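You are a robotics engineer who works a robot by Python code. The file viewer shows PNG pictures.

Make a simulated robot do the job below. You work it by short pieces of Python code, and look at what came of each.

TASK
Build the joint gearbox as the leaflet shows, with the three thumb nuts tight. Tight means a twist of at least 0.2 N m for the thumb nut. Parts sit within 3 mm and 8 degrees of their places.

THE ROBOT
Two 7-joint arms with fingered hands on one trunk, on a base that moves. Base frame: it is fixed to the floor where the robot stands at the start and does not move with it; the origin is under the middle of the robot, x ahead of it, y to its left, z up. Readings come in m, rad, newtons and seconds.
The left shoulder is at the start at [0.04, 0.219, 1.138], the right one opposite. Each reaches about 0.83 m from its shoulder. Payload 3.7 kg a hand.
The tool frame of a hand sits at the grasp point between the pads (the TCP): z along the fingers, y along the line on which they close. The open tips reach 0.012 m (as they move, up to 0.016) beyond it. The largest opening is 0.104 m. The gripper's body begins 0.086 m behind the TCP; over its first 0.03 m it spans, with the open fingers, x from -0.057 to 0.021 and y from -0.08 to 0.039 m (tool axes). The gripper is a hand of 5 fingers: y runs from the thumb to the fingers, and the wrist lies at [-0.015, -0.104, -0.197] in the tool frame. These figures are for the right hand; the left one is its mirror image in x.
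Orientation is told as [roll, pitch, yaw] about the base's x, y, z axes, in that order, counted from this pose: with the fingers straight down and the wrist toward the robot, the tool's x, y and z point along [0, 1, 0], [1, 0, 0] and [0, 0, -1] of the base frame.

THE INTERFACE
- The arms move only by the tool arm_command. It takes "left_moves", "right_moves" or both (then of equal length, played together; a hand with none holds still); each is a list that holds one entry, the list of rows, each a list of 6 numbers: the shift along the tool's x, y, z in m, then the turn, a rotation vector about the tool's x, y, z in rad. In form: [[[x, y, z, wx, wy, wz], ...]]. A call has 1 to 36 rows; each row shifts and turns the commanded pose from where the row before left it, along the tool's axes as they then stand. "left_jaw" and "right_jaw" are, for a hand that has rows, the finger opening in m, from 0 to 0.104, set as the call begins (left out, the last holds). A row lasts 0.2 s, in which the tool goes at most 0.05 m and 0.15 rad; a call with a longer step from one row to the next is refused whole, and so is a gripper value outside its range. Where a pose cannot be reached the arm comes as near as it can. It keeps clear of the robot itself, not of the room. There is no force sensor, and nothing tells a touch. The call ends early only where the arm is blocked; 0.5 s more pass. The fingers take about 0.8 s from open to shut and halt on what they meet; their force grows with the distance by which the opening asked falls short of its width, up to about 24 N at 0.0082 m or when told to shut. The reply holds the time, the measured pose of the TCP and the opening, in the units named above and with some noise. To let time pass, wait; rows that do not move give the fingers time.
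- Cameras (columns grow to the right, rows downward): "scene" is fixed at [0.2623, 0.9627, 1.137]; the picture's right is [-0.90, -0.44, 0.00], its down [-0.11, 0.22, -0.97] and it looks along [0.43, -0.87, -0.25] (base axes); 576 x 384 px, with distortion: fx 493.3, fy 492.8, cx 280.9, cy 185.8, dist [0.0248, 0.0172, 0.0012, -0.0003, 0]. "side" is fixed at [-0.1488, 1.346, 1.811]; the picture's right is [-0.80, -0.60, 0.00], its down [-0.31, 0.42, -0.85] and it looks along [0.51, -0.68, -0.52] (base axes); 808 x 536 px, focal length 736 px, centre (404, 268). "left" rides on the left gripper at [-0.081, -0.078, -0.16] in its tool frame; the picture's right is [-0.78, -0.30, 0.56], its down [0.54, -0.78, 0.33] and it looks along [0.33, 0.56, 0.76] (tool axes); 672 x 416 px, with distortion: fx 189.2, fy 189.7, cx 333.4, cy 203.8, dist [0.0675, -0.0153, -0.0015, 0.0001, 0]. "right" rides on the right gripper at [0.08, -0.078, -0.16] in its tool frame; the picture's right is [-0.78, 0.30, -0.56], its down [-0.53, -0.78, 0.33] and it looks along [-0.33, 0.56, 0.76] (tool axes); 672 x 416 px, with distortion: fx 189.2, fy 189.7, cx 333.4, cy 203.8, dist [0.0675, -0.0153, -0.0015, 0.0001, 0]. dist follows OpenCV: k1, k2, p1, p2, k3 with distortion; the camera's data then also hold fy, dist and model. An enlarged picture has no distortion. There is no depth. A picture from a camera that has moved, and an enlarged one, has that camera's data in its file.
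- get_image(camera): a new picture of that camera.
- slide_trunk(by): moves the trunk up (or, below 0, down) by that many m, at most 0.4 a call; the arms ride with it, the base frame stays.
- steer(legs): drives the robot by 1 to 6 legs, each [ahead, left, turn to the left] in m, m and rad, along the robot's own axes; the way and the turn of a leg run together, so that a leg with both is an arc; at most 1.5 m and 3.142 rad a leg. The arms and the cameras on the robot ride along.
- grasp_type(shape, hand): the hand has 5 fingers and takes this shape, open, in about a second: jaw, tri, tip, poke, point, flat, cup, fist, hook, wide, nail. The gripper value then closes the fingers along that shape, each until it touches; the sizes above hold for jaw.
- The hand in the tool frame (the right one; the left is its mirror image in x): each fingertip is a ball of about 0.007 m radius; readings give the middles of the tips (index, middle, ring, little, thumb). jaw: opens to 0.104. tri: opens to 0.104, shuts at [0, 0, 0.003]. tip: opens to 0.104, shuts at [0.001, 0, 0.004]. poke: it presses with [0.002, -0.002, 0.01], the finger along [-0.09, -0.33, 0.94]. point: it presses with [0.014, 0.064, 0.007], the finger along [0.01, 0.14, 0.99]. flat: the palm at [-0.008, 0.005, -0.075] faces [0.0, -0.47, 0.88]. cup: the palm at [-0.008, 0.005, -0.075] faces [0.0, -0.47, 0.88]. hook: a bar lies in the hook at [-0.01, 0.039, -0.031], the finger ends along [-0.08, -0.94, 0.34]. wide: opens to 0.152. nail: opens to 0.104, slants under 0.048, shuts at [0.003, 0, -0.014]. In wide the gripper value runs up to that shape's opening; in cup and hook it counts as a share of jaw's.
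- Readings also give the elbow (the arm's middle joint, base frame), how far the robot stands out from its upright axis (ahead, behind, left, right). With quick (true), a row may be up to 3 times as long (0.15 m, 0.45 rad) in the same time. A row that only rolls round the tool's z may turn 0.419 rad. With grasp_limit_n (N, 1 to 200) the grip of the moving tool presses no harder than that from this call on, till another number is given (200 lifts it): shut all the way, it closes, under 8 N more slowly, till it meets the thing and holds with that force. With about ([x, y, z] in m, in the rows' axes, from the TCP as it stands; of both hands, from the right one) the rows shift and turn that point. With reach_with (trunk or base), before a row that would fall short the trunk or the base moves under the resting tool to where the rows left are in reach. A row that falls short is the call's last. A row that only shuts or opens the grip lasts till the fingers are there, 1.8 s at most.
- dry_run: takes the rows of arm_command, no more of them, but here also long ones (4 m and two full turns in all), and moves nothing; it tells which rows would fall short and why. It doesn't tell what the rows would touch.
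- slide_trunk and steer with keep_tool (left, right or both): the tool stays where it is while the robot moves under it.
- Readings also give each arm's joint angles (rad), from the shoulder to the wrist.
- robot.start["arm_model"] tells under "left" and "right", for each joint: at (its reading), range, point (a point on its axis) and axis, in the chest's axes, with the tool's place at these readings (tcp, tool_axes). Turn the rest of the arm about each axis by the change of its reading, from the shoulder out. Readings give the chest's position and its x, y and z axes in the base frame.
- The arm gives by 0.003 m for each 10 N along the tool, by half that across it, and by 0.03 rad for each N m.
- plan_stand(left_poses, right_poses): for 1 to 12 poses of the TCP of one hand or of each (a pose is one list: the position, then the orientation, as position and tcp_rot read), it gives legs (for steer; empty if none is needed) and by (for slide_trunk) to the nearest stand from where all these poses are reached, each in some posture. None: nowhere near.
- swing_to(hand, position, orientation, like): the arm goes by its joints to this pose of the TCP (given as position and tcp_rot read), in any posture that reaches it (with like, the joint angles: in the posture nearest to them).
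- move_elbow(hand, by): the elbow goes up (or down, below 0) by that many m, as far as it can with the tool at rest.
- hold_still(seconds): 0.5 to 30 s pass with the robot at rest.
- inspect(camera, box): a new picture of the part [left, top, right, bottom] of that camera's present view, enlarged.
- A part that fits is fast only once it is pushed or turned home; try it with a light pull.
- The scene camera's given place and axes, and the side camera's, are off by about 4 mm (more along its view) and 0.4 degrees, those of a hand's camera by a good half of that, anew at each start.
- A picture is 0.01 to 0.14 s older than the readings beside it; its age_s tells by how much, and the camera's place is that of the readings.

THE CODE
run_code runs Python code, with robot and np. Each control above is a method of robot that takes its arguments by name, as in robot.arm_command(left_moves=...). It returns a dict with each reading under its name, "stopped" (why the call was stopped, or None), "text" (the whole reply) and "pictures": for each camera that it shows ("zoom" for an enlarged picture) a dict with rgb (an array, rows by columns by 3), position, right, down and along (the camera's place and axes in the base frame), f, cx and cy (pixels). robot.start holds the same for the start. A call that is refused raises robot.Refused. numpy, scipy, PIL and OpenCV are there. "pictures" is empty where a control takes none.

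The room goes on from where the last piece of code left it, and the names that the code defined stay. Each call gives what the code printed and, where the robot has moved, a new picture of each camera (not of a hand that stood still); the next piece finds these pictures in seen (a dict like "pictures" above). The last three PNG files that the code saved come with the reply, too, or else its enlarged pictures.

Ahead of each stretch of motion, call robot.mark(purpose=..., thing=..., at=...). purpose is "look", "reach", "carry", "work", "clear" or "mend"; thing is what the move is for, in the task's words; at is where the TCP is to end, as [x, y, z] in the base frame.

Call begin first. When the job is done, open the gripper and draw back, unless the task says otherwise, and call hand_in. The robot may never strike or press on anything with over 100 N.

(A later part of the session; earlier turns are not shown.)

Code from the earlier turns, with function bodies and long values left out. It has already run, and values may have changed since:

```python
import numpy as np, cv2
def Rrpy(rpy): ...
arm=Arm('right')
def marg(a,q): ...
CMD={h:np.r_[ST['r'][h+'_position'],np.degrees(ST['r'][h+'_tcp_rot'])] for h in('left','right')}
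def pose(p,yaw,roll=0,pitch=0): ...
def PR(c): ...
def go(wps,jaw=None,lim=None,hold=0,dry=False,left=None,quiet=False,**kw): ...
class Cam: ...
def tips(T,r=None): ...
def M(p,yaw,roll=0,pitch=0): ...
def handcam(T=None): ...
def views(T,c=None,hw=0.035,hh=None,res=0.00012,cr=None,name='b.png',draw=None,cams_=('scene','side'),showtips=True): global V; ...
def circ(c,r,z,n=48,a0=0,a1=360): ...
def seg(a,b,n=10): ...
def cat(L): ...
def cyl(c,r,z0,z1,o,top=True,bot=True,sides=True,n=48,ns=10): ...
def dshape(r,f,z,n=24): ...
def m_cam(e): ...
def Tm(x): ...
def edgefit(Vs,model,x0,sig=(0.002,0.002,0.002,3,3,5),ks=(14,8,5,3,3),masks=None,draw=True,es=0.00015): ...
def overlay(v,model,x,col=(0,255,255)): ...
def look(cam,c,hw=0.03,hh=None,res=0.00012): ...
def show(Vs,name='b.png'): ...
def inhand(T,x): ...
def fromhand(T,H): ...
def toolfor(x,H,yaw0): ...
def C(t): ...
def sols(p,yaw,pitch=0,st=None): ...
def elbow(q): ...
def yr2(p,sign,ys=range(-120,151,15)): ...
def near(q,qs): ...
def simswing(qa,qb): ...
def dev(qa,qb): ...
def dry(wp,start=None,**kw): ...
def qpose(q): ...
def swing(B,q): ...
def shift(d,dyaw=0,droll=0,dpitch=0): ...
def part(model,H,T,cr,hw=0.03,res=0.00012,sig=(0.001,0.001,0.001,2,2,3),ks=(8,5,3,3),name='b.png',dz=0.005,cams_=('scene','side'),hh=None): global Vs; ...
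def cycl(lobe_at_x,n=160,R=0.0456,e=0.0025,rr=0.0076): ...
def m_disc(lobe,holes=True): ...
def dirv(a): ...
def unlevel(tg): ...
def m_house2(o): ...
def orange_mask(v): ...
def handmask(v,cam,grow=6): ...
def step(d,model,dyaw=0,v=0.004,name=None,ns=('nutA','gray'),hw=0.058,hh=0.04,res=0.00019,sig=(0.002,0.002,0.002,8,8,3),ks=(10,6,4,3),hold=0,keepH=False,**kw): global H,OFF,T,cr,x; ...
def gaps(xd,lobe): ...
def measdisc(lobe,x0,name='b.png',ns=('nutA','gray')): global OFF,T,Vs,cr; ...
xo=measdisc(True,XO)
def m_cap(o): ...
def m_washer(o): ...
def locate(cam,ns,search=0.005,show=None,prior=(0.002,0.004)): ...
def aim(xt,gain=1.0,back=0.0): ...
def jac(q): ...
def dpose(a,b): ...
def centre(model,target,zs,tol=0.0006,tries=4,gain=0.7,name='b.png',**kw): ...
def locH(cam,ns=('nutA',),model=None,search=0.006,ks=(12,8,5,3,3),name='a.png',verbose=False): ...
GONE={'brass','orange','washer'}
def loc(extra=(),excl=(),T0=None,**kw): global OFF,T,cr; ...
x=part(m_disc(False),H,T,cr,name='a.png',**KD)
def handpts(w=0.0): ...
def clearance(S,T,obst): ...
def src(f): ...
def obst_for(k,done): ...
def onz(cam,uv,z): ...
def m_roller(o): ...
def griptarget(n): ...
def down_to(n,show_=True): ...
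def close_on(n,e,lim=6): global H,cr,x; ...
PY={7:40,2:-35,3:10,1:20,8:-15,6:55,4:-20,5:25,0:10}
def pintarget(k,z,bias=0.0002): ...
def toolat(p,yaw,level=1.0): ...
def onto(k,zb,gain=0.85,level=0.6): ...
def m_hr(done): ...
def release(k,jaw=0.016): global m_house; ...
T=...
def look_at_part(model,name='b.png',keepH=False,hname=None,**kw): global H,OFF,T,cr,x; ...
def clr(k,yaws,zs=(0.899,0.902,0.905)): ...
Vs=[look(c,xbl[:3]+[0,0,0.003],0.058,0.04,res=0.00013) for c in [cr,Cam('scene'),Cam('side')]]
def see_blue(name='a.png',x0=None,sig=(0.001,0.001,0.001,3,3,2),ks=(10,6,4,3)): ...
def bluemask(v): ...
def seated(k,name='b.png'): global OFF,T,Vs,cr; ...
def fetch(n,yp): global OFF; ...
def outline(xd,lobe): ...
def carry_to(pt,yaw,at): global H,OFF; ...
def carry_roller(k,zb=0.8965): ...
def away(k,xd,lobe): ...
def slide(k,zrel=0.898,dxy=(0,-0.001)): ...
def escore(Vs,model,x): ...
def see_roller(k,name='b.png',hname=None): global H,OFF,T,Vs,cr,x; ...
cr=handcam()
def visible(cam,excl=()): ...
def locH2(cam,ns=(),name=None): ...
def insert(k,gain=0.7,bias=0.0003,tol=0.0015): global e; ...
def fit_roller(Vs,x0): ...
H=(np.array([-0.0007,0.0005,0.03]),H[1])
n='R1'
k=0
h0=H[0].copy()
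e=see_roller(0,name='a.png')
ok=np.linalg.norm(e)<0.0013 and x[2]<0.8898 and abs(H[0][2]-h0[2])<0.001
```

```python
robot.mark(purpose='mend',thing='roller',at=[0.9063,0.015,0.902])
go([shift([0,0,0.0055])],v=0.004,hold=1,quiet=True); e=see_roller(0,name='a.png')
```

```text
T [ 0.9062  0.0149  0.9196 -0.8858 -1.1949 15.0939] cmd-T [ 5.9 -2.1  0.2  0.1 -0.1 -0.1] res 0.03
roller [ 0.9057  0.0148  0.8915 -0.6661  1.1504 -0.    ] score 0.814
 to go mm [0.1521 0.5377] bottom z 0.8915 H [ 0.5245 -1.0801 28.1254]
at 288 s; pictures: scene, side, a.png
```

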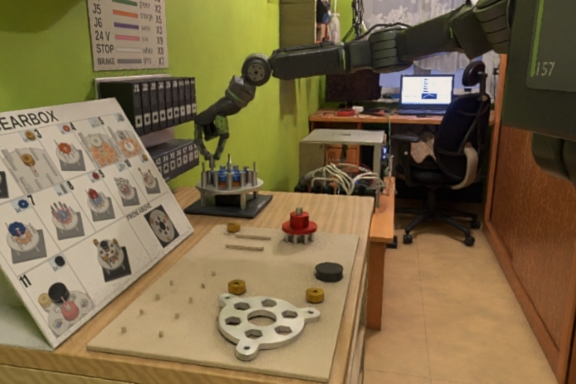

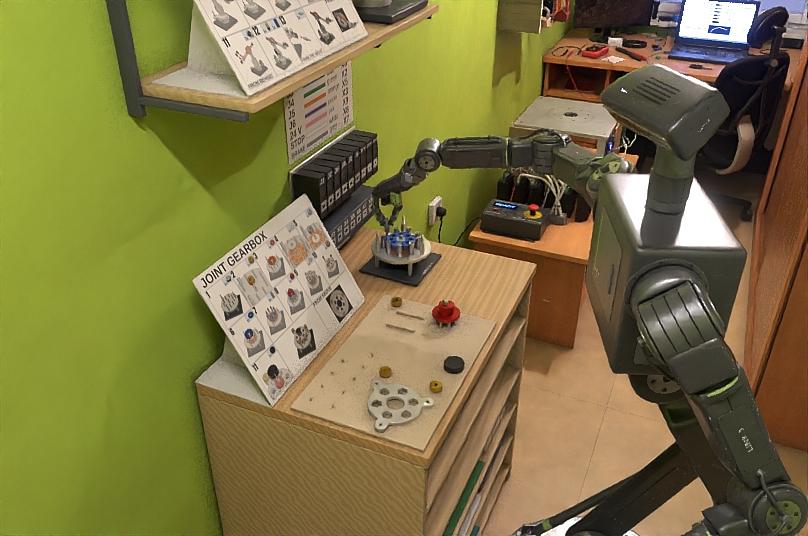

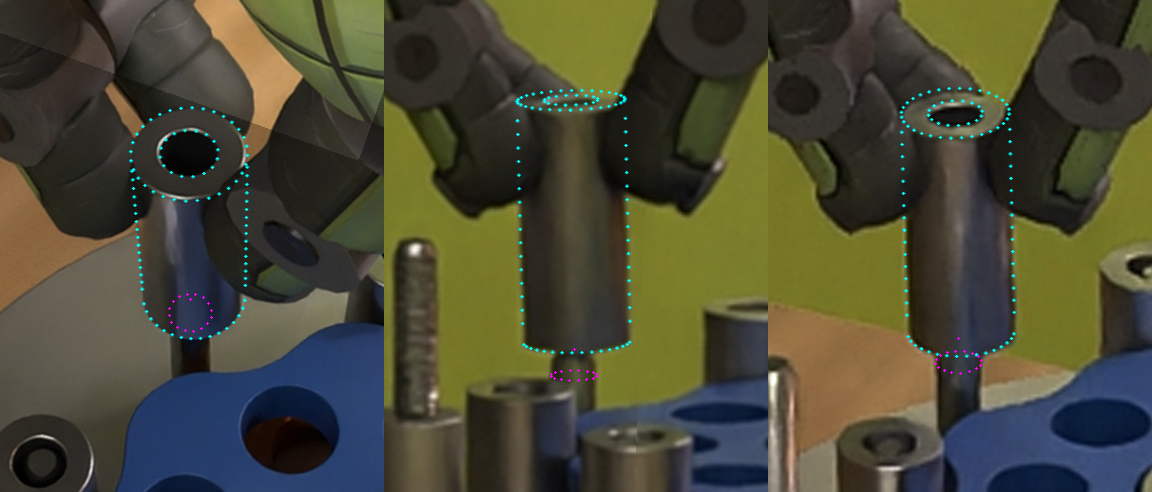

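```python
go([shift([0,0,-0.0055])],v=0.004,hold=1,quiet=True); h0=H[0].copy(); e=see_roller(0,name='a.png')
ok=np.linalg.norm(e)<0.0013 and x[2]<0.8898 and abs(H[0][2]-h0[2])<0.001; print(ok)
if ok: print(slide(0,0.902,(e[0]*0.5,e[1]*0.5-0.0004))); xb=see_blue(name='d.png')
```

```text
T [ 0.9062  0.0147  0.9151 -0.8689 -1.2311 15.1295] cmd-T [ 5.9 -1.9 -0.9  0.1 -0.  -0.1] res 0.02
roller [ 0.9057  0.0147  0.8868 -0.3995  1.1713  0.    ] score 0.865
 to go mm [0.1537 0.6843] bottom z 0.8868 H [ 0.5479 -1.0485 28.2715]
True
T [ 0.9068  0.0152  0.902  -0.9237 -1.1794 15.1578] cmd-T [ 5.4 -2.5 -0.9  0.1 -0.1 -0.1] res 0.04
roller [ 0.9055  0.0152  0.8735 -0.3153  3.0747 -0.    ] score 0.674
 to go mm [0.4209 0.1805] bottom z 0.8735 H [ 0.8038 -1.8651 28.4303]
T [ 0.907   0.0153  0.9022 -0.9715 -1.1401 15.1215] cmd-T [ 5.2 -2.6 -1.1  0.2 -0.1 -0.1] res 0.05
 roller 0 top seen off by mm [ 0.6311 -0.1931]
True
blue [ 0.8597  0.0166  0.874   0.0448  0.0329 -9.6791] [0.91 0.73 0.38 0.26 0.46 0.67 0.83 0.93 0.96]
at 292 s; pictures: scene, right, side, c.png, b.png, d.png
```

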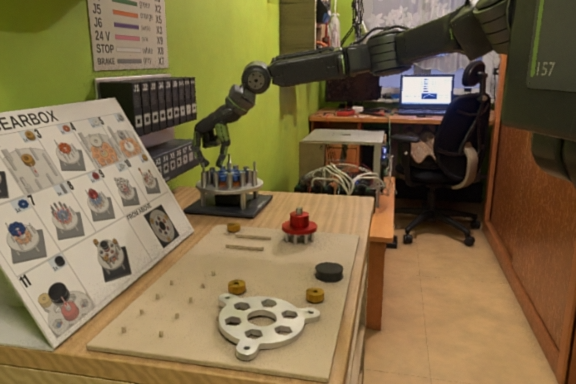

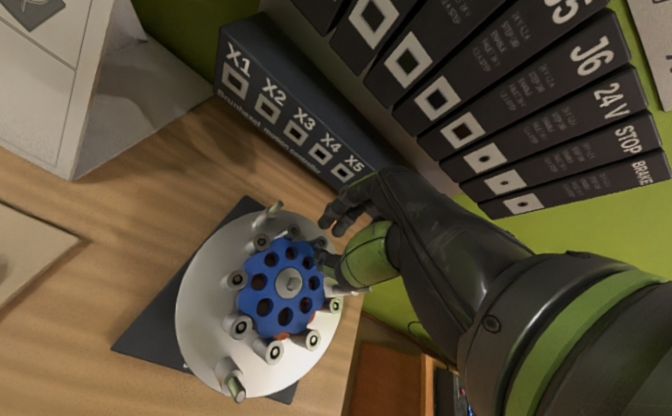

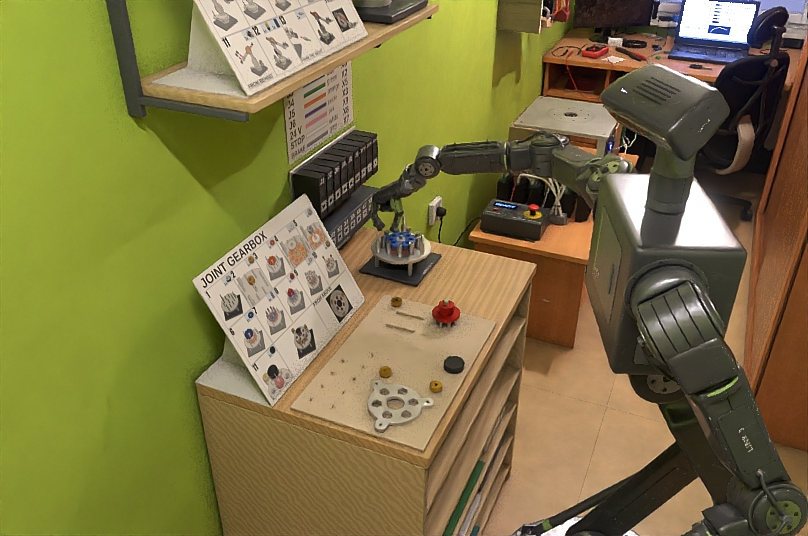

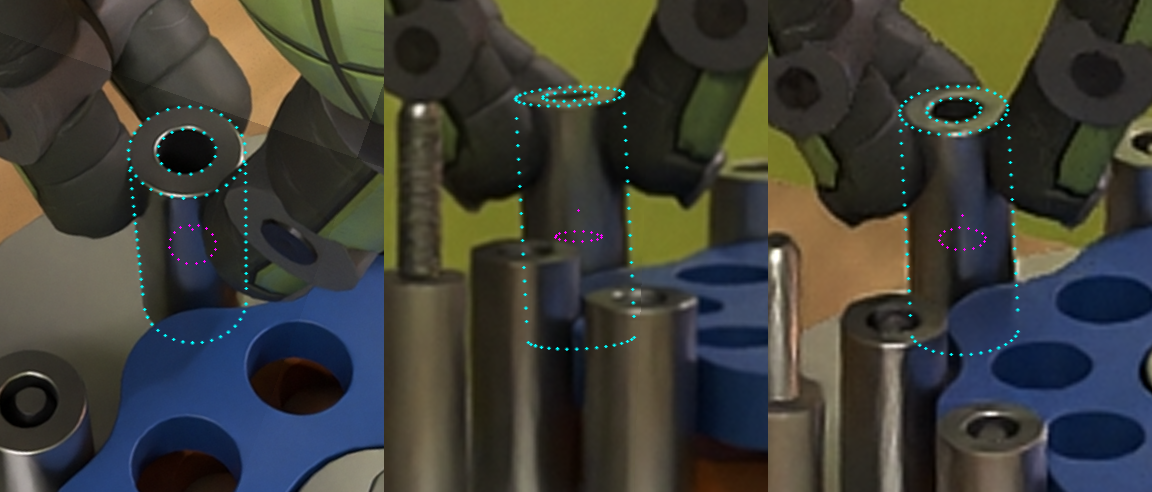

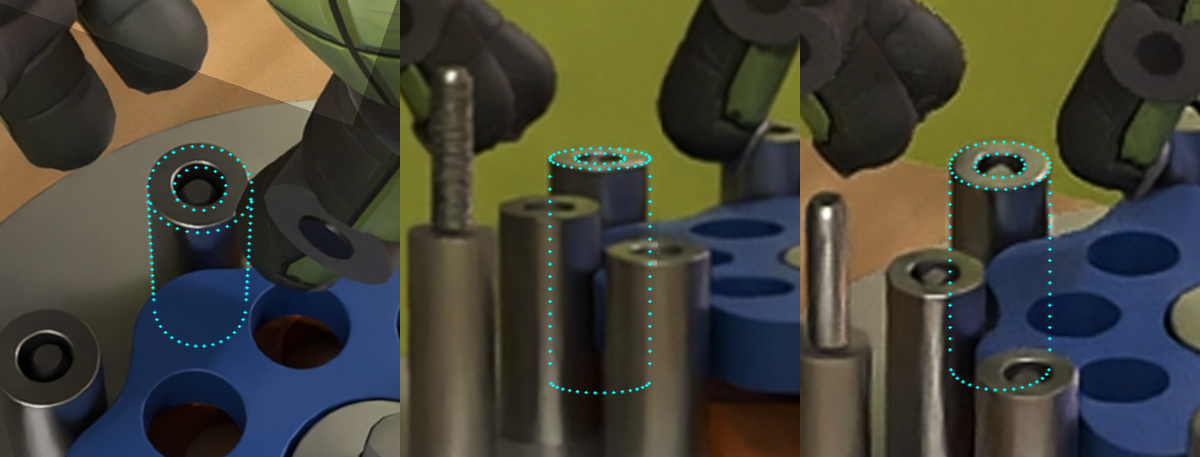

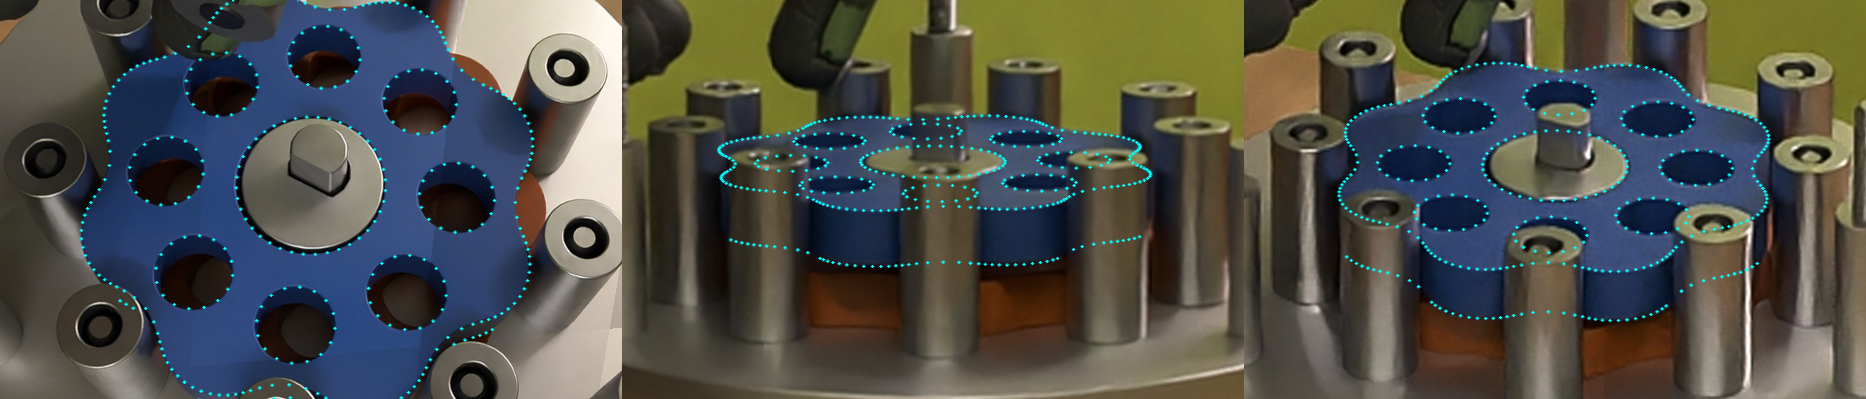

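```python
xbl=xb.copy()
v=look(cr,[0.8601,0.0138,0.875],0.045,0.045,res=0.00009)
def m_oh(o): return cat([circ((0.0254*np.cos(k_*np.pi/4),0.0254*np.sin(k_*np.pi/4)),0.0065,0.010,40) for k_ in range(8)])
overlay(v,m_oh,xo,col=(0,255,255)); v['rgb']=(255*(v['rgb']/255.)**0.6).astype(np.uint8); show([v],'a.png')
hub=np.array([0.6145,0.1651,0.81])
Vs=[look(Cam(n_),hub+[0,0,0.03],0.042,0.04,res=0.0001) for n_ in('scene','side')]; show(Vs,'b.png')
```

```text
at 292 s; pictures: a.png, b.png
```

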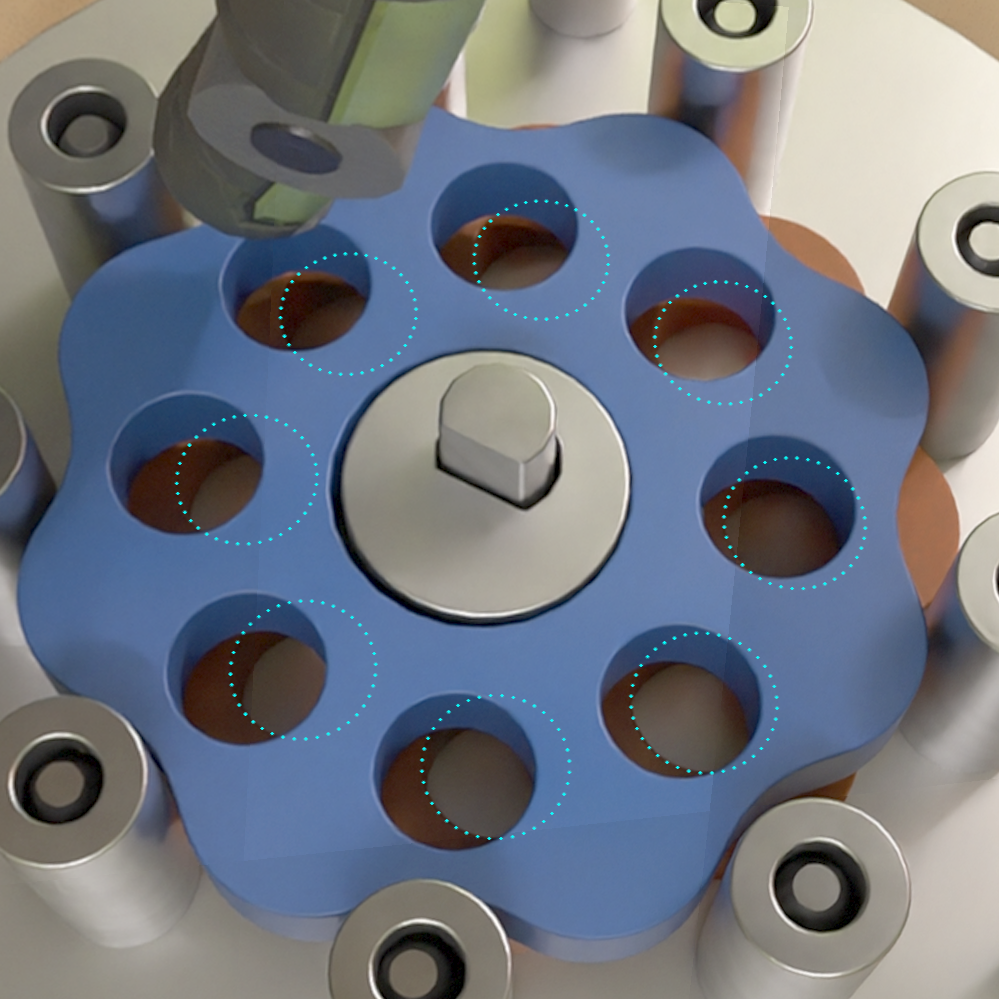

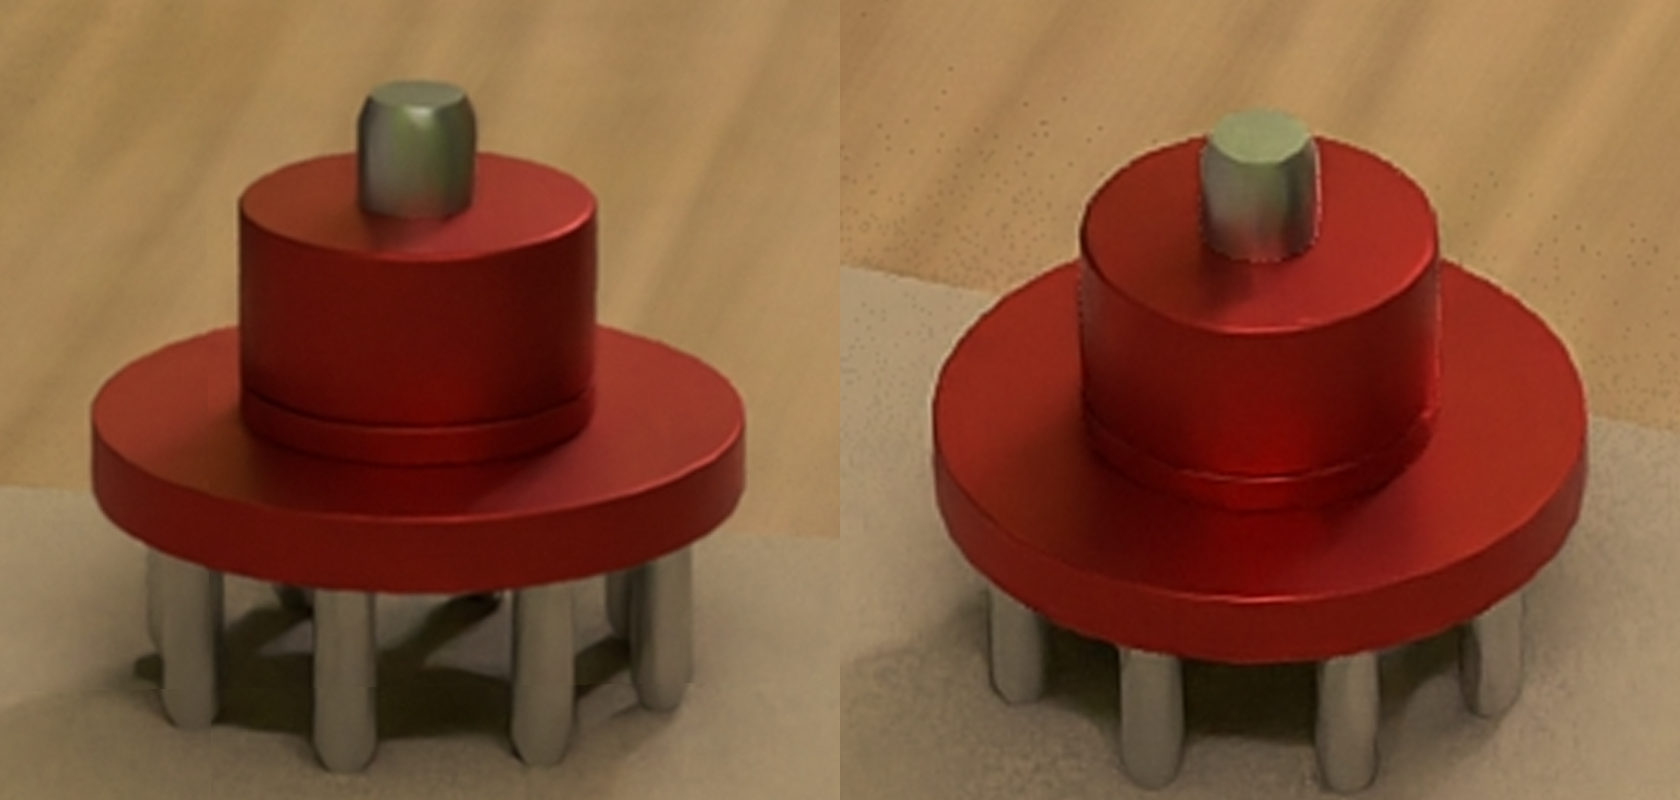

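```python
HB=dict(rf=0.0328,z0=0.0195,z1=0.0275,rb=0.018,z2=0.0495,rs=0.006,z3=0.0614,Rp=0.0254)
def m_hub(o,HB=HB):
    L=[]; az=np.degrees(np.arctan2(o[1],o[0])); el=np.arctan2(o[2]-HB['z0'],np.hypot(o[0],o[1]))
    L+=cyl((0,0),HB['rf'],HB['z0'],HB['z1'],o,top=False,n=96,ns=5); L.append(circ((0,0),HB['rf'],HB['z1'],70,az-140,az+140))
    L+=cyl((0,0),HB['rb'],HB['z1']+0.002,HB['z2'],o,bot=False,n=48,ns=10); L.append(circ((0,0),0.0048,HB['z3'],20)); L+=cyl((0,0),HB['rs'],HB['z2']+0.001,HB['z3']-0.003,o,top=False,bot=False,ns=4)
    for j in range(8):
        a=np.radians(45*j); c=np.array([np.cos(a),np.sin(a)])*HB['Rp']; u=(o[:2]-c)/np.linalg.norm(o[:2]-c); cu=c@u
        if cu<0.004: continue
        s=-cu+np.sqrt(cu*cu+HB['rf']**2-c@c); zt=HB['z0']-s*np.tan(el)-0.001
        if zt>0.005: L+=cyl(c,0.003,0.0035,zt,o,top=False,bot=False,ns=12)
        if zt>0.002: L.append(circ(c,0.0019,0,6,az-60,az+60))
    return cat(L)
def fit_hub(Vs,x0,yaws=(0,),sig=(0.002,0.002,0.001,1.5,1.5,3),ks=(10,6,4,3,3),model=None):
    model=model or m_hub; out=[]
    for dy in yaws:
        xx=edgefit(Vs,model,np.array(x0)+[0,0,0,0,0,dy],sig=sig,ks=ks,draw=False); out.append((escore(Vs,model,xx),xx))
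    sc,xx=max(out,key=lambda t:t[0])
    for v in Vs: v['rgb']=v['raw'].copy(); overlay(v,model,xx)
    print('fit',xx,round(sc,3)); return xx
xh=fit_hub(Vs,[0.6145,0.1651,0.81,0,0,0],yaws=range(0,45,5),sig=(0.001,0.001,0.0002,0.1,0.1,3))
for it in range(2):
  for key in HB:
    b0=HB[key]; sc=[]
    for d_ in np.arange(-8,9)*1e-4: HB[key]=b0+d_; sc.append(escore(Vs,m_hub,xh))
    HB[key]=round(b0+(np.argmax(sc)-8)*1e-4,5)
  xh=fit_hub(Vs,xh,sig=(0.001,0.001,0.0002,0.1,0.1,3),ks=(4,3))
print(HB); show(Vs,'b.png')
g=v['raw'].astype(float); g=np.clip((g-[20,5,0])/[90,55,45],0,1)**0.7*255; v2=dict(v); v2['rgb']=g.astype(np.uint8); overlay(v2,m_oh,xo,col=(0,0,255)); show([v2],'a.png')
```

```text
fit [ 0.6153  0.1639  0.8103  0.0654 -0.0063  7.812 ] 0.516
fit [ 0.6149  0.1648  0.8107  0.0781 -0.0259  7.8598] 0.627
fit [ 0.6146  0.1652  0.8109  0.0806 -0.0544  7.8588] 0.653
{'rf': np.float64(0.0326), 'z0': np.float64(0.0202), 'z1': np.float64(0.0279), 'rb': np.float64(0.0176), 'z2': np.float64(0.0498), 'rs': np.float64(0.0057), 'z3': np.float64(0.061), 'Rp': np.float64(0.0254)}
at 292 s; pictures: b.png, a.png
```

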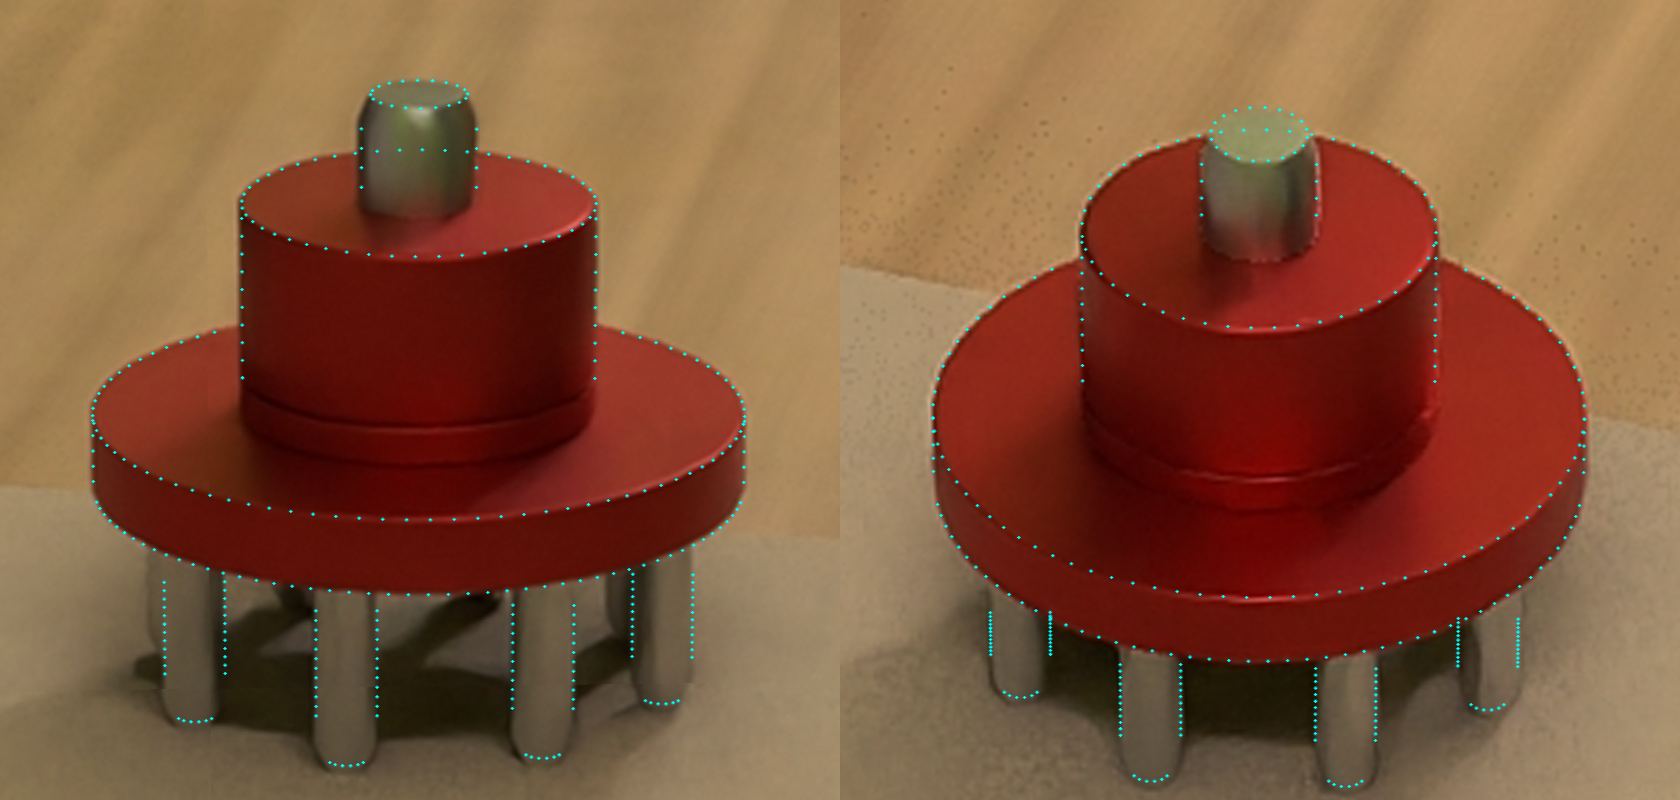

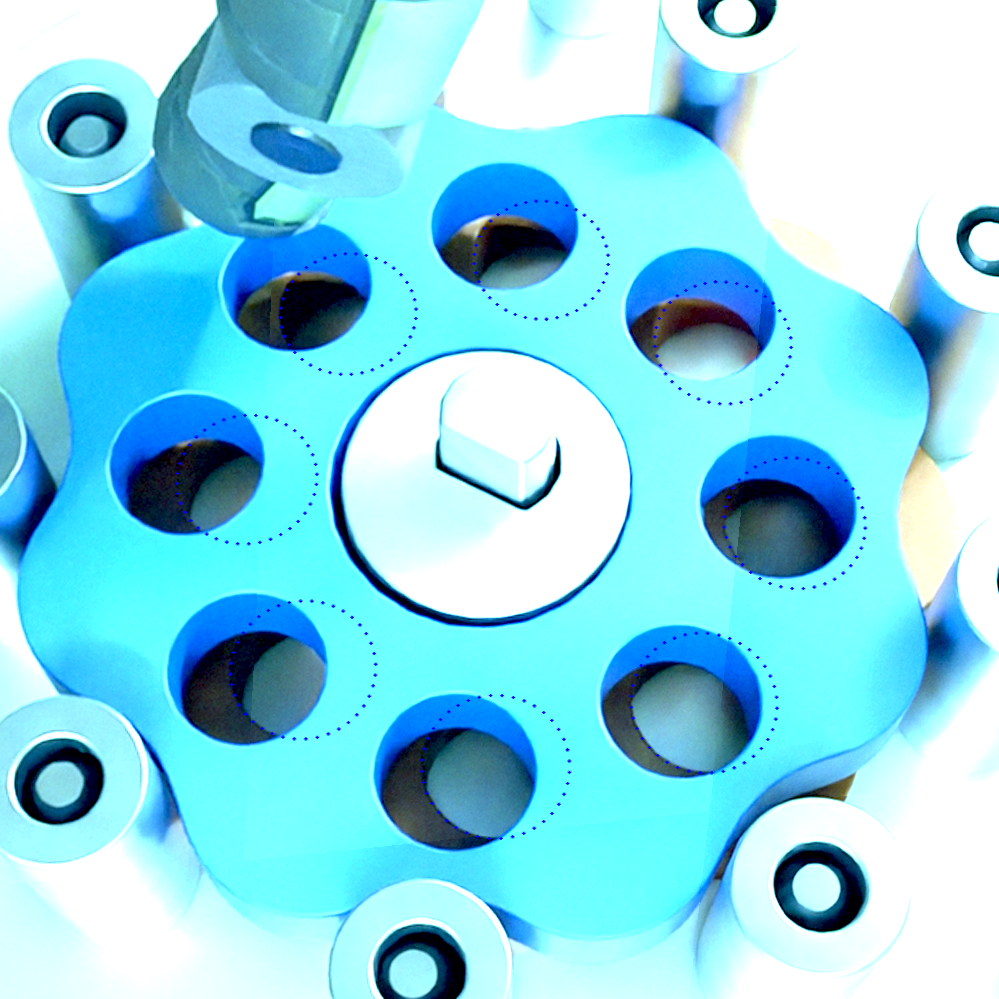

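```python
for kk in('z0','z1','z2','z3'): HB[kk]=round(float(HB[kk])+0.0009,4)
HB['rb']=0.0178; xh=np.array([0.6146,0.1652,0.810,0,0,7.86]); print(HB)
OFF=np.array([0.005,-0.0015,-0.0005,0,0,0]); GH=np.array([-0.0006,0.0002,0])
for yp in(20,35,45,60,75):
    g=xh[:3]-Rrpy(np.radians([0,0,yp]))@GH; g[2]=0.8545
    a=shift([0,0,0.97-T[2]]); hv=M([g[0],g[1],0.895],yp); b=hv+[0,0,0.06,0,0,0]
    pl=M([0.86,0.0138,0.909],yp-17.76)
    q=sols(g,yp); q=q[q[:,5]<0] if len(q) else q
    print(yp,dry([a,b,hv,M(g,yp),M(g+[0,0,0.12],yp),pl+[0,0,0.08,0,0,0],pl],v=0.048), 'best margin',round(float(marg(arm,q).max()),2) if len(q) else None)
```

```text
{'rf': np.float64(0.0326), 'z0': 0.0211, 'z1': 0.0288, 'rb': 0.0178, 'z2': 0.0507, 'rs': np.float64(0.0057), 'z3': 0.0619, 'Rp': np.float64(0.0254)}
20 (21, 'every row is in reach') best margin 0.16
35 (21, 'every row is in reach') best margin 0.2
45 (21, 'every row is in reach') best margin 0.24
60 (21, 'every row is in reach') best margin 0.32
75 (22, 'every row is in reach') best margin 0.41
at 292 s; pictures: scene, side
```

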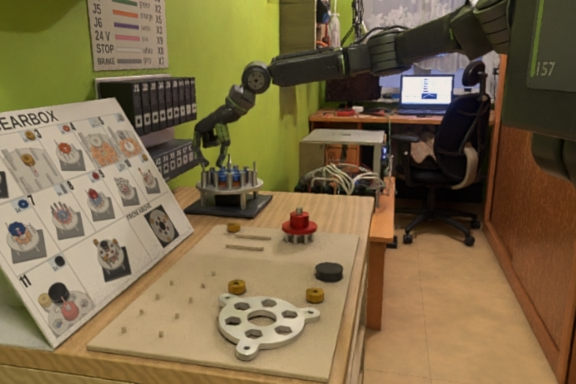

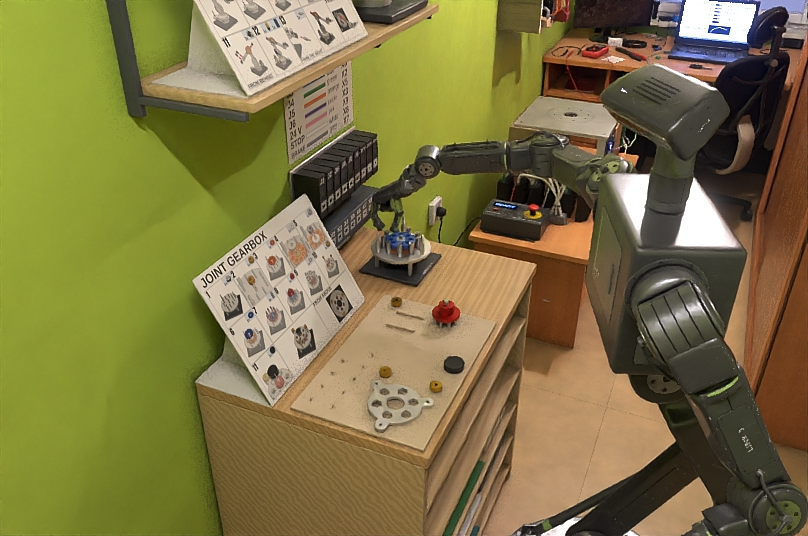

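```python
yp=45; g=xh[:3]-Rrpy(np.radians([0,0,yp]))@GH; g[2]=0.8545
a=shift([0,0,0.965-T[2]]); hv=M([g[0],g[1],0.897],yp); b=hv+[0,0,0.055,0,0,0]
robot.mark(purpose='reach',thing='output hub',at=[float(v) for v in g])
go([(a,0.03),b,(hv,0.025)],v=0.047,blend=[0.02,0.04],hold=2)
loc(extra=['hubtop'])
Vs=[look(c_,xh[:3]+[0,0,0.03],0.042,0.042,res=0.00016) for c_ in(cr,Cam('scene'),Cam('side'))]
x=fit_hub(Vs,xh,sig=(0.001,0.001,0.0003,0.2,0.2,3)); show(Vs,'b.png')
```

```text
t 295.2 stop None pos [0.6189, 0.1676, 0.8987] rpy [ 0.06  0.   44.81] w 0.0183 q [0.744, 1.593, -1.18, 2.328, 0.759, -0.759, 0.892] chest [0.1408, 0.2281, 1.198]
  rows 14 cmd [ 0.619   0.164   0.8965  0.      0.     45.    ] tips [[0.0091, 0.0161, 0.004], [-0.008, 0.0174, 0.004], [-0.0002, -0.017, 0.0022]]
{'cap': 0.61, 'nutC': 0.12, 'nutB': 0.2, 'cv2': 0.04, 'cv1': 0.12, 'hubtop': 0.36} 
 T [ 0.6141  0.1679  0.8985  0.2762 -0.1801 44.7648] cmd-T [ 4.9305 -3.9112 -1.9664 -0.2762  0.1801  0.2352]
fit [ 0.6146  0.1653  0.81    0.0922 -0.1013  7.7663] 1.038
at 295 s; pictures: scene, right, side, b.png
```

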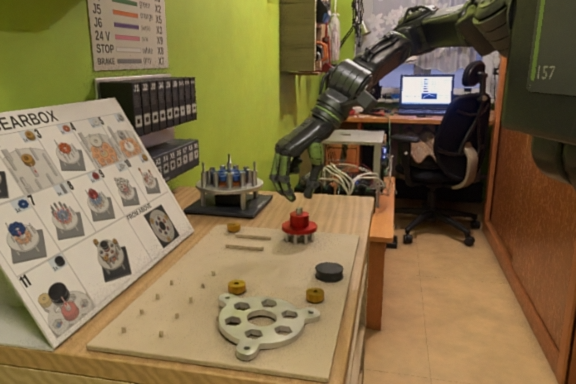

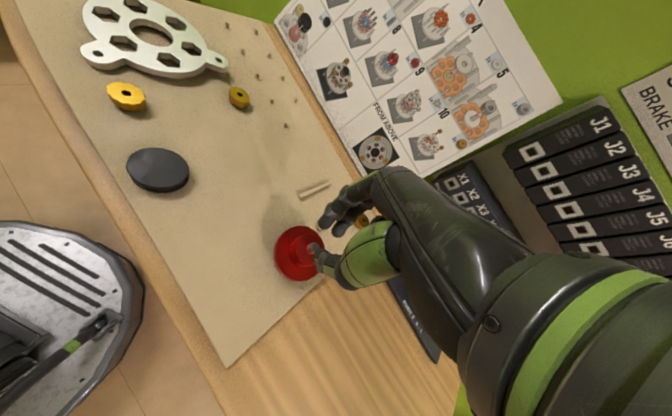

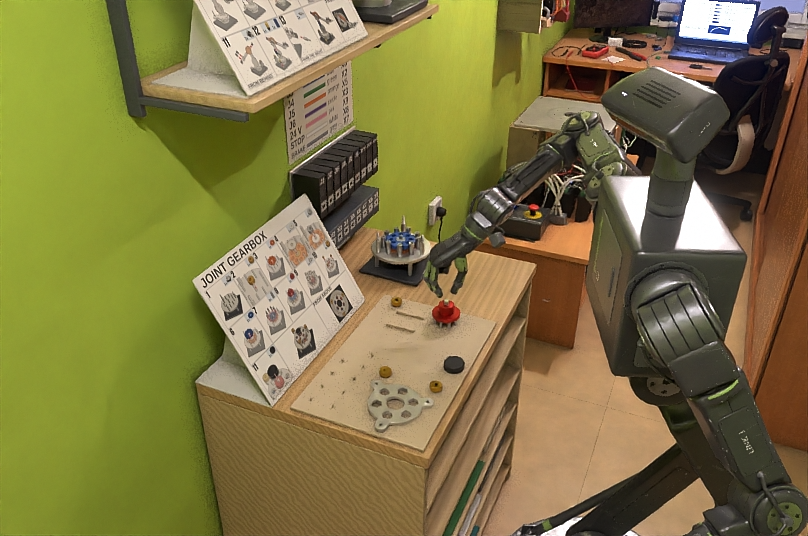

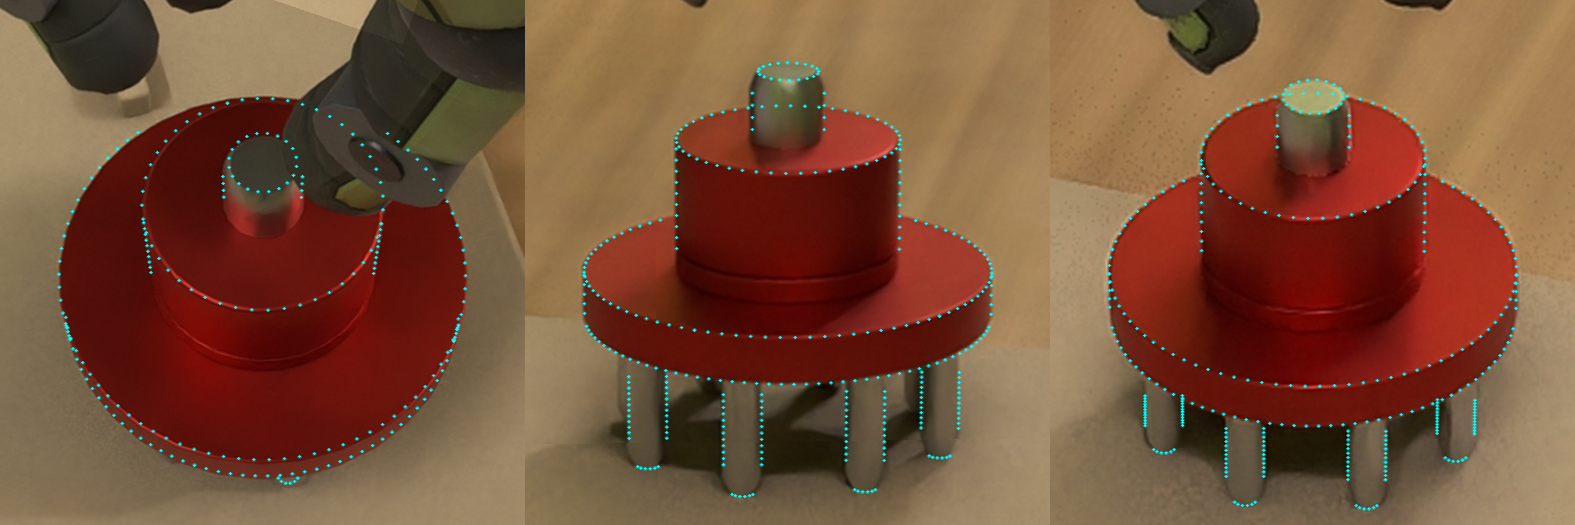

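```python
xh=x.copy(); g=xh[:3]-Rrpy(np.radians([0,0,yp]))@GH; g[2]=0.8545
tg=pose(g,yp)+[0.00485,-0.0026,-0.0012,0,0,0]
go([(tg+[0,0,0.022,0,0,0],0.012),(tg,0.014)],v=0.02,jaw=0.052,hold=1)
loc(extra=['hubtop']); p,R=PR(T); e=R.T@(g-p); print(e*1e3)
views(T,xh[:3]+[0,0,0.04],hw=0.045,hh=0.04,res=0.00018,cr=cr)
```

```text
t 296.6 stop None pos [0.6199, 0.1645, 0.8516] rpy [ 0.11  0.06 44.98] w 0.0511 q [0.661, 1.529, -1.246, 2.25, 0.571, -0.688, 0.99] chest [0.1408, 0.2281, 1.198]
  rows 6 cmd [ 0.6188  0.163   0.8533  0.      0.     45.    ] tips [[0.009, 0.0328, 0.0036], [-0.0096, 0.0328, 0.004], [-0.0002, -0.0341, 0.0022]]
{'cap': 0.28, 'nutC': 0.12, 'nutB': 0.18, 'cv1': 0.11, 'hubtop': 0.21} 
 T [ 0.6151  0.1662  0.8523  0.2226 -0.1441 44.8275] cmd-T [ 3.7352 -3.2494  0.9801 -0.2226  0.1441  0.1725]
[ 0.3338 -1.243  -2.182 ]
at 297 s; pictures: scene, right, side, b.png
```

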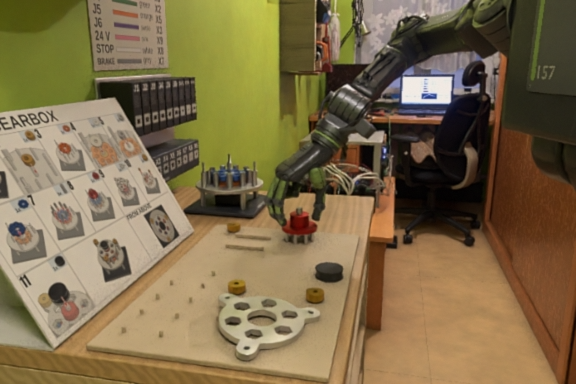

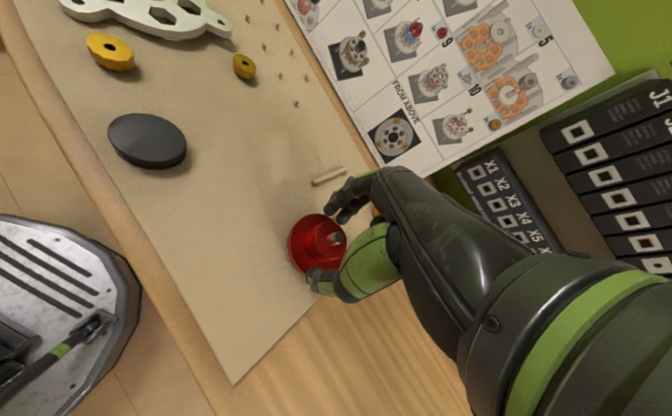

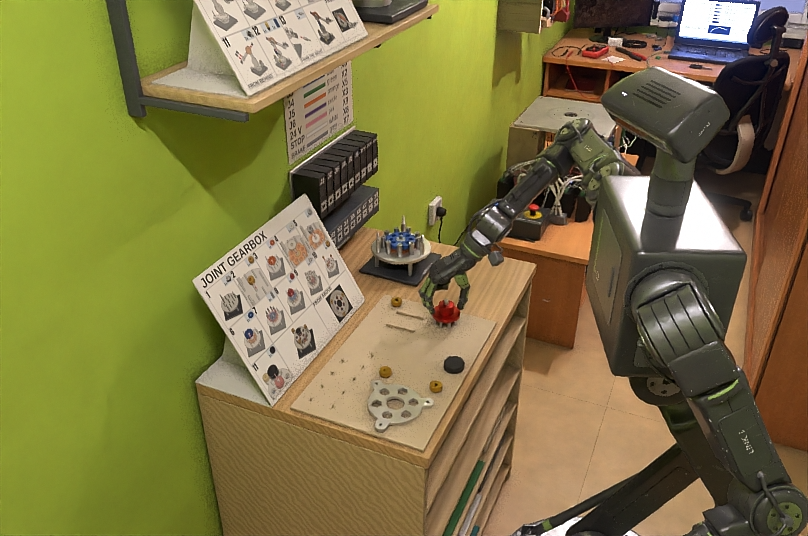

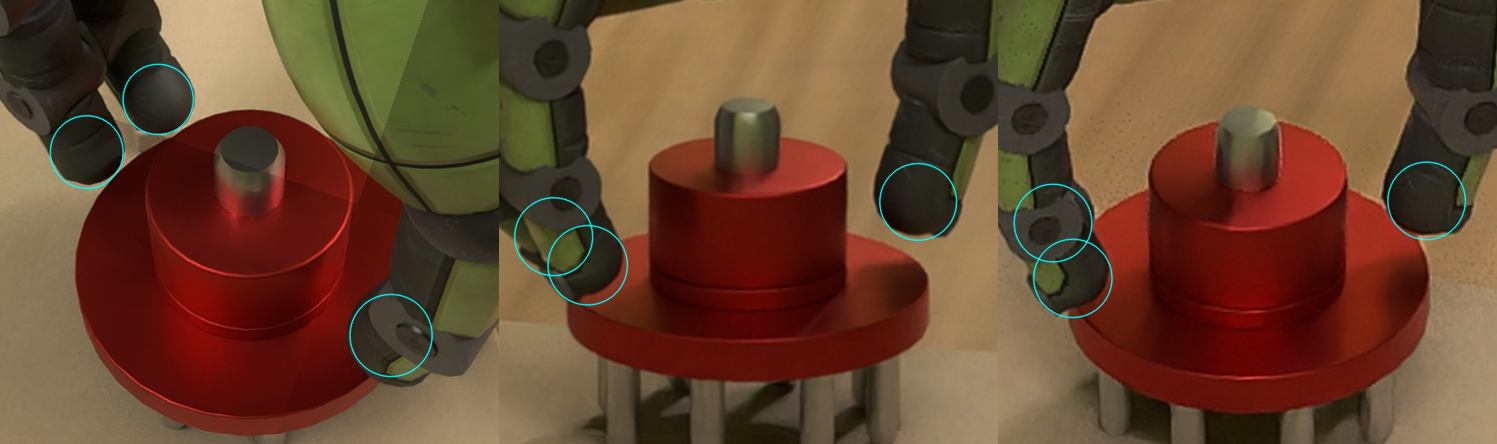

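```python
r=go([],hold=1,jaw=0.0,lim=10)
GONE.add('hubtop'); loc()
Vs=[look(c_,xh[:3]+[0,0,0.03],0.042,0.042,res=0.00016) for c_ in(cr,Cam('scene'),Cam('side'))]
x=fit_hub(Vs,xh,sig=(0.001,0.001,0.0005,1.5,1.5,3)); show(Vs,'b.png'); H=inhand(T,x); print(H[0]*1e3,H[1][:,2])
```

```text
t 297.9 stop None pos [0.62, 0.1643, 0.8517] rpy [ 0.06  0.   45.03] w 0.0285 q [0.661, 1.529, -1.244, 2.25, 0.572, -0.688, 0.988] chest [0.1408, 0.2281, 1.198]
  rows 1 cmd [ 0.6188  0.163   0.8533  0.      0.     45.    ] tips [[0.0088, 0.02, 0.0049], [-0.0085, 0.0198, 0.0031], [-0.0002, -0.0252, 0.0031]]
{'cap': 0.04, 'nutC': 0.02, 'nutB': 0.15, 'cv1': 0.15} 
 T [ 0.6156  0.1666  0.8527  0.0917 -0.081  44.8218] cmd-T [ 3.2742 -3.6075  0.6304 -0.0917  0.081   0.1782]
fit [0.6134 0.1655 0.8104 0.3221 0.1338 8.1886] 0.961
[ 0.6524 -2.3303 42.2548] [-0.0043 -0.0001 -1.    ]
at 298 s; pictures: scene, right, side, b.png
```

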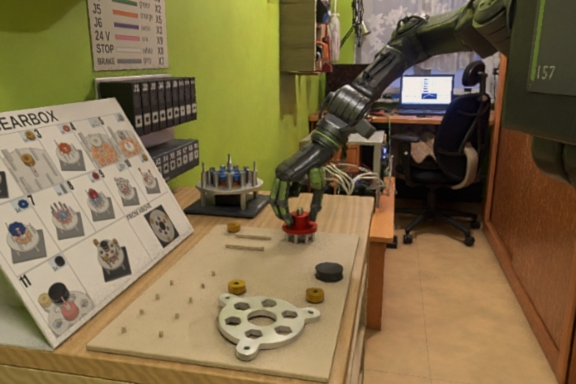

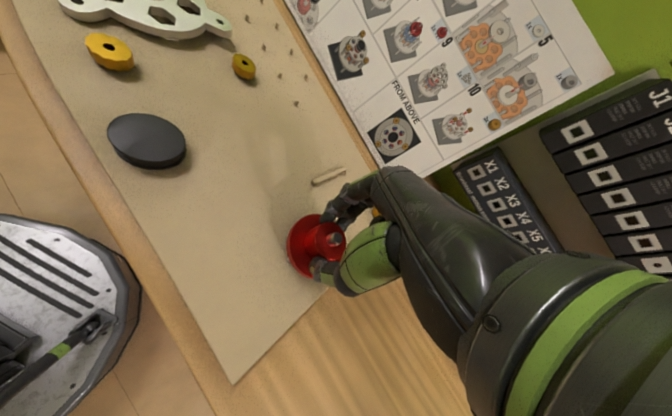

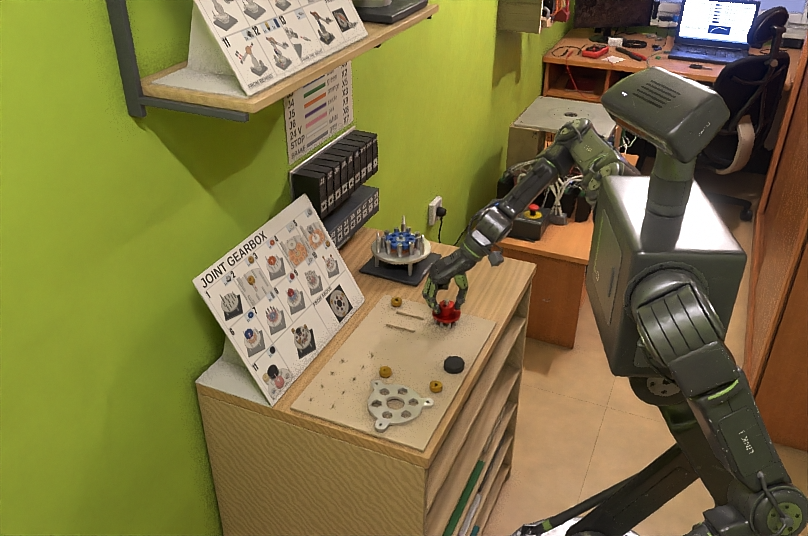

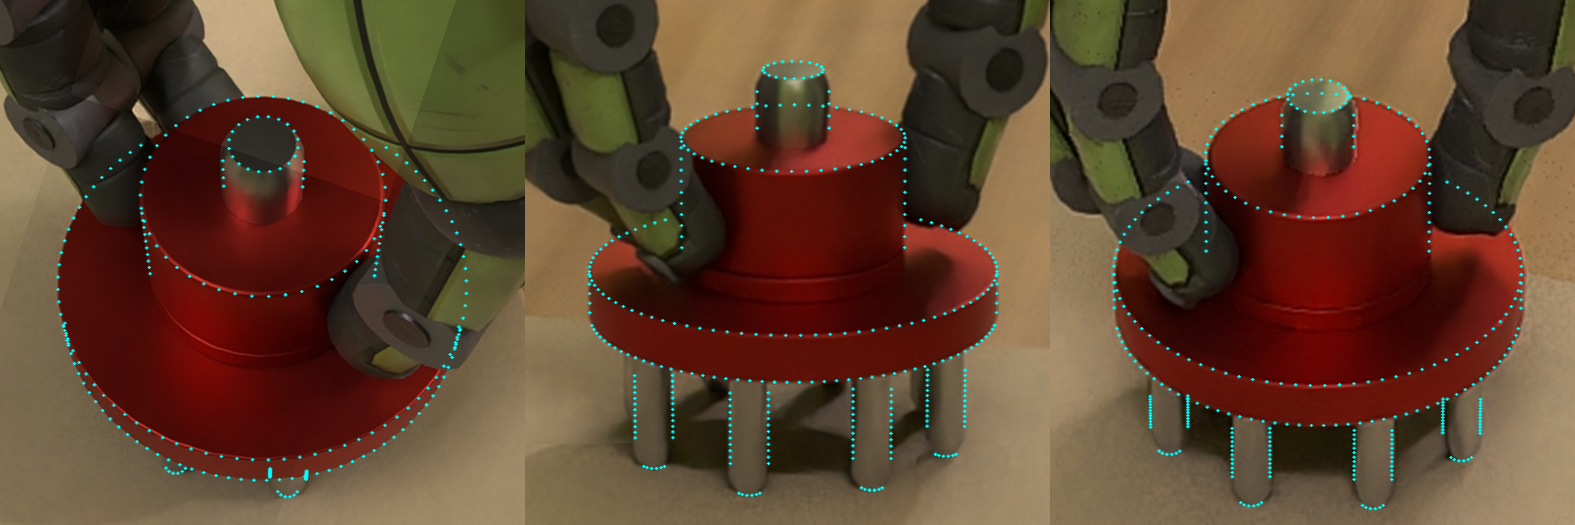

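```python
HT=np.array([0.8600,0.0138,0.897,0,0,-9.9]); OFF=np.array([0.0052,-0.002,-0.001,0,0,0])
hv=C(toolfor(HT,H,27)); print(hv)
a=shift([0,0,0.11]); b=hv+[0,0,0.045,0,0,0]
robot.mark(purpose='carry',thing='output hub',at=[float(v) for v in toolfor(HT-[0,0,0.034,0,0,0],H,27)[:3]])
go([(a,0.03),b,(hv,0.018)],v=0.04,blend=[0.06,0.025],hold=2)
def see_hub(name='b.png',hname=None,yaws=(0,),sig=(0.001,0.001,0.0008,2,2,2)):
    global cr,T,OFF,x,H,Vs
    cr=handcam(); T=locH2(cr,[n for n in visible(cr) if n=='nutA'],name=hname); OFF=CMD['right']-T; x0=fromhand(T,H)
    Vs=[look(c_,x0[:3]+[0,0,0.022],0.046,0.046,res=0.00016) for c_ in(cr,Cam('scene'),Cam('side'))]
    x=fit_hub(Vs,x0,yaws=yaws,sig=sig); H=inhand(T,x); show(Vs,name); print(' off',(x-HT)*[1e3,1e3,1e3,1,1,1],'H',H[0]*1e3)
see_hub(hname='a.png')
```

```text
[ 0.8675  0.0124  0.9383 -0.2467  0.0038 26.7338]
t 301.9 stop None pos [0.8681, 0.0144, 0.9367] rpy [-0.34 -0.17 26.99] w 0.0274 q [0.799, 1.45, -0.904, 1.36, 1.492, -0.806, 0.016] chest [0.1406, 0.2273, 1.1972]
  rows 16 cmd [ 0.8675  0.0124  0.9383 -0.2467  0.0038 26.7338] tips [[0.0088, 0.02, 0.0049], [-0.0094, 0.0188, 0.0041], [-0.0004, -0.0242, 0.0032]]
T [ 0.8625  0.0153  0.9369 -0.354  -0.2841 26.9944] cmd-T [ 5.  -2.9  1.4  0.1  0.3 -0.3] res 0.08
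fit [  0.8598   0.0161   0.8943   0.9506   1.3431 -10.013 ] 0.971
 off [-0.2371  2.2658 -2.6534  0.9506  1.3431 -0.113 ] H [ 2.136  -2.2871 42.5074]
at 302 s; pictures: scene, right, side, a.png, b.png
```

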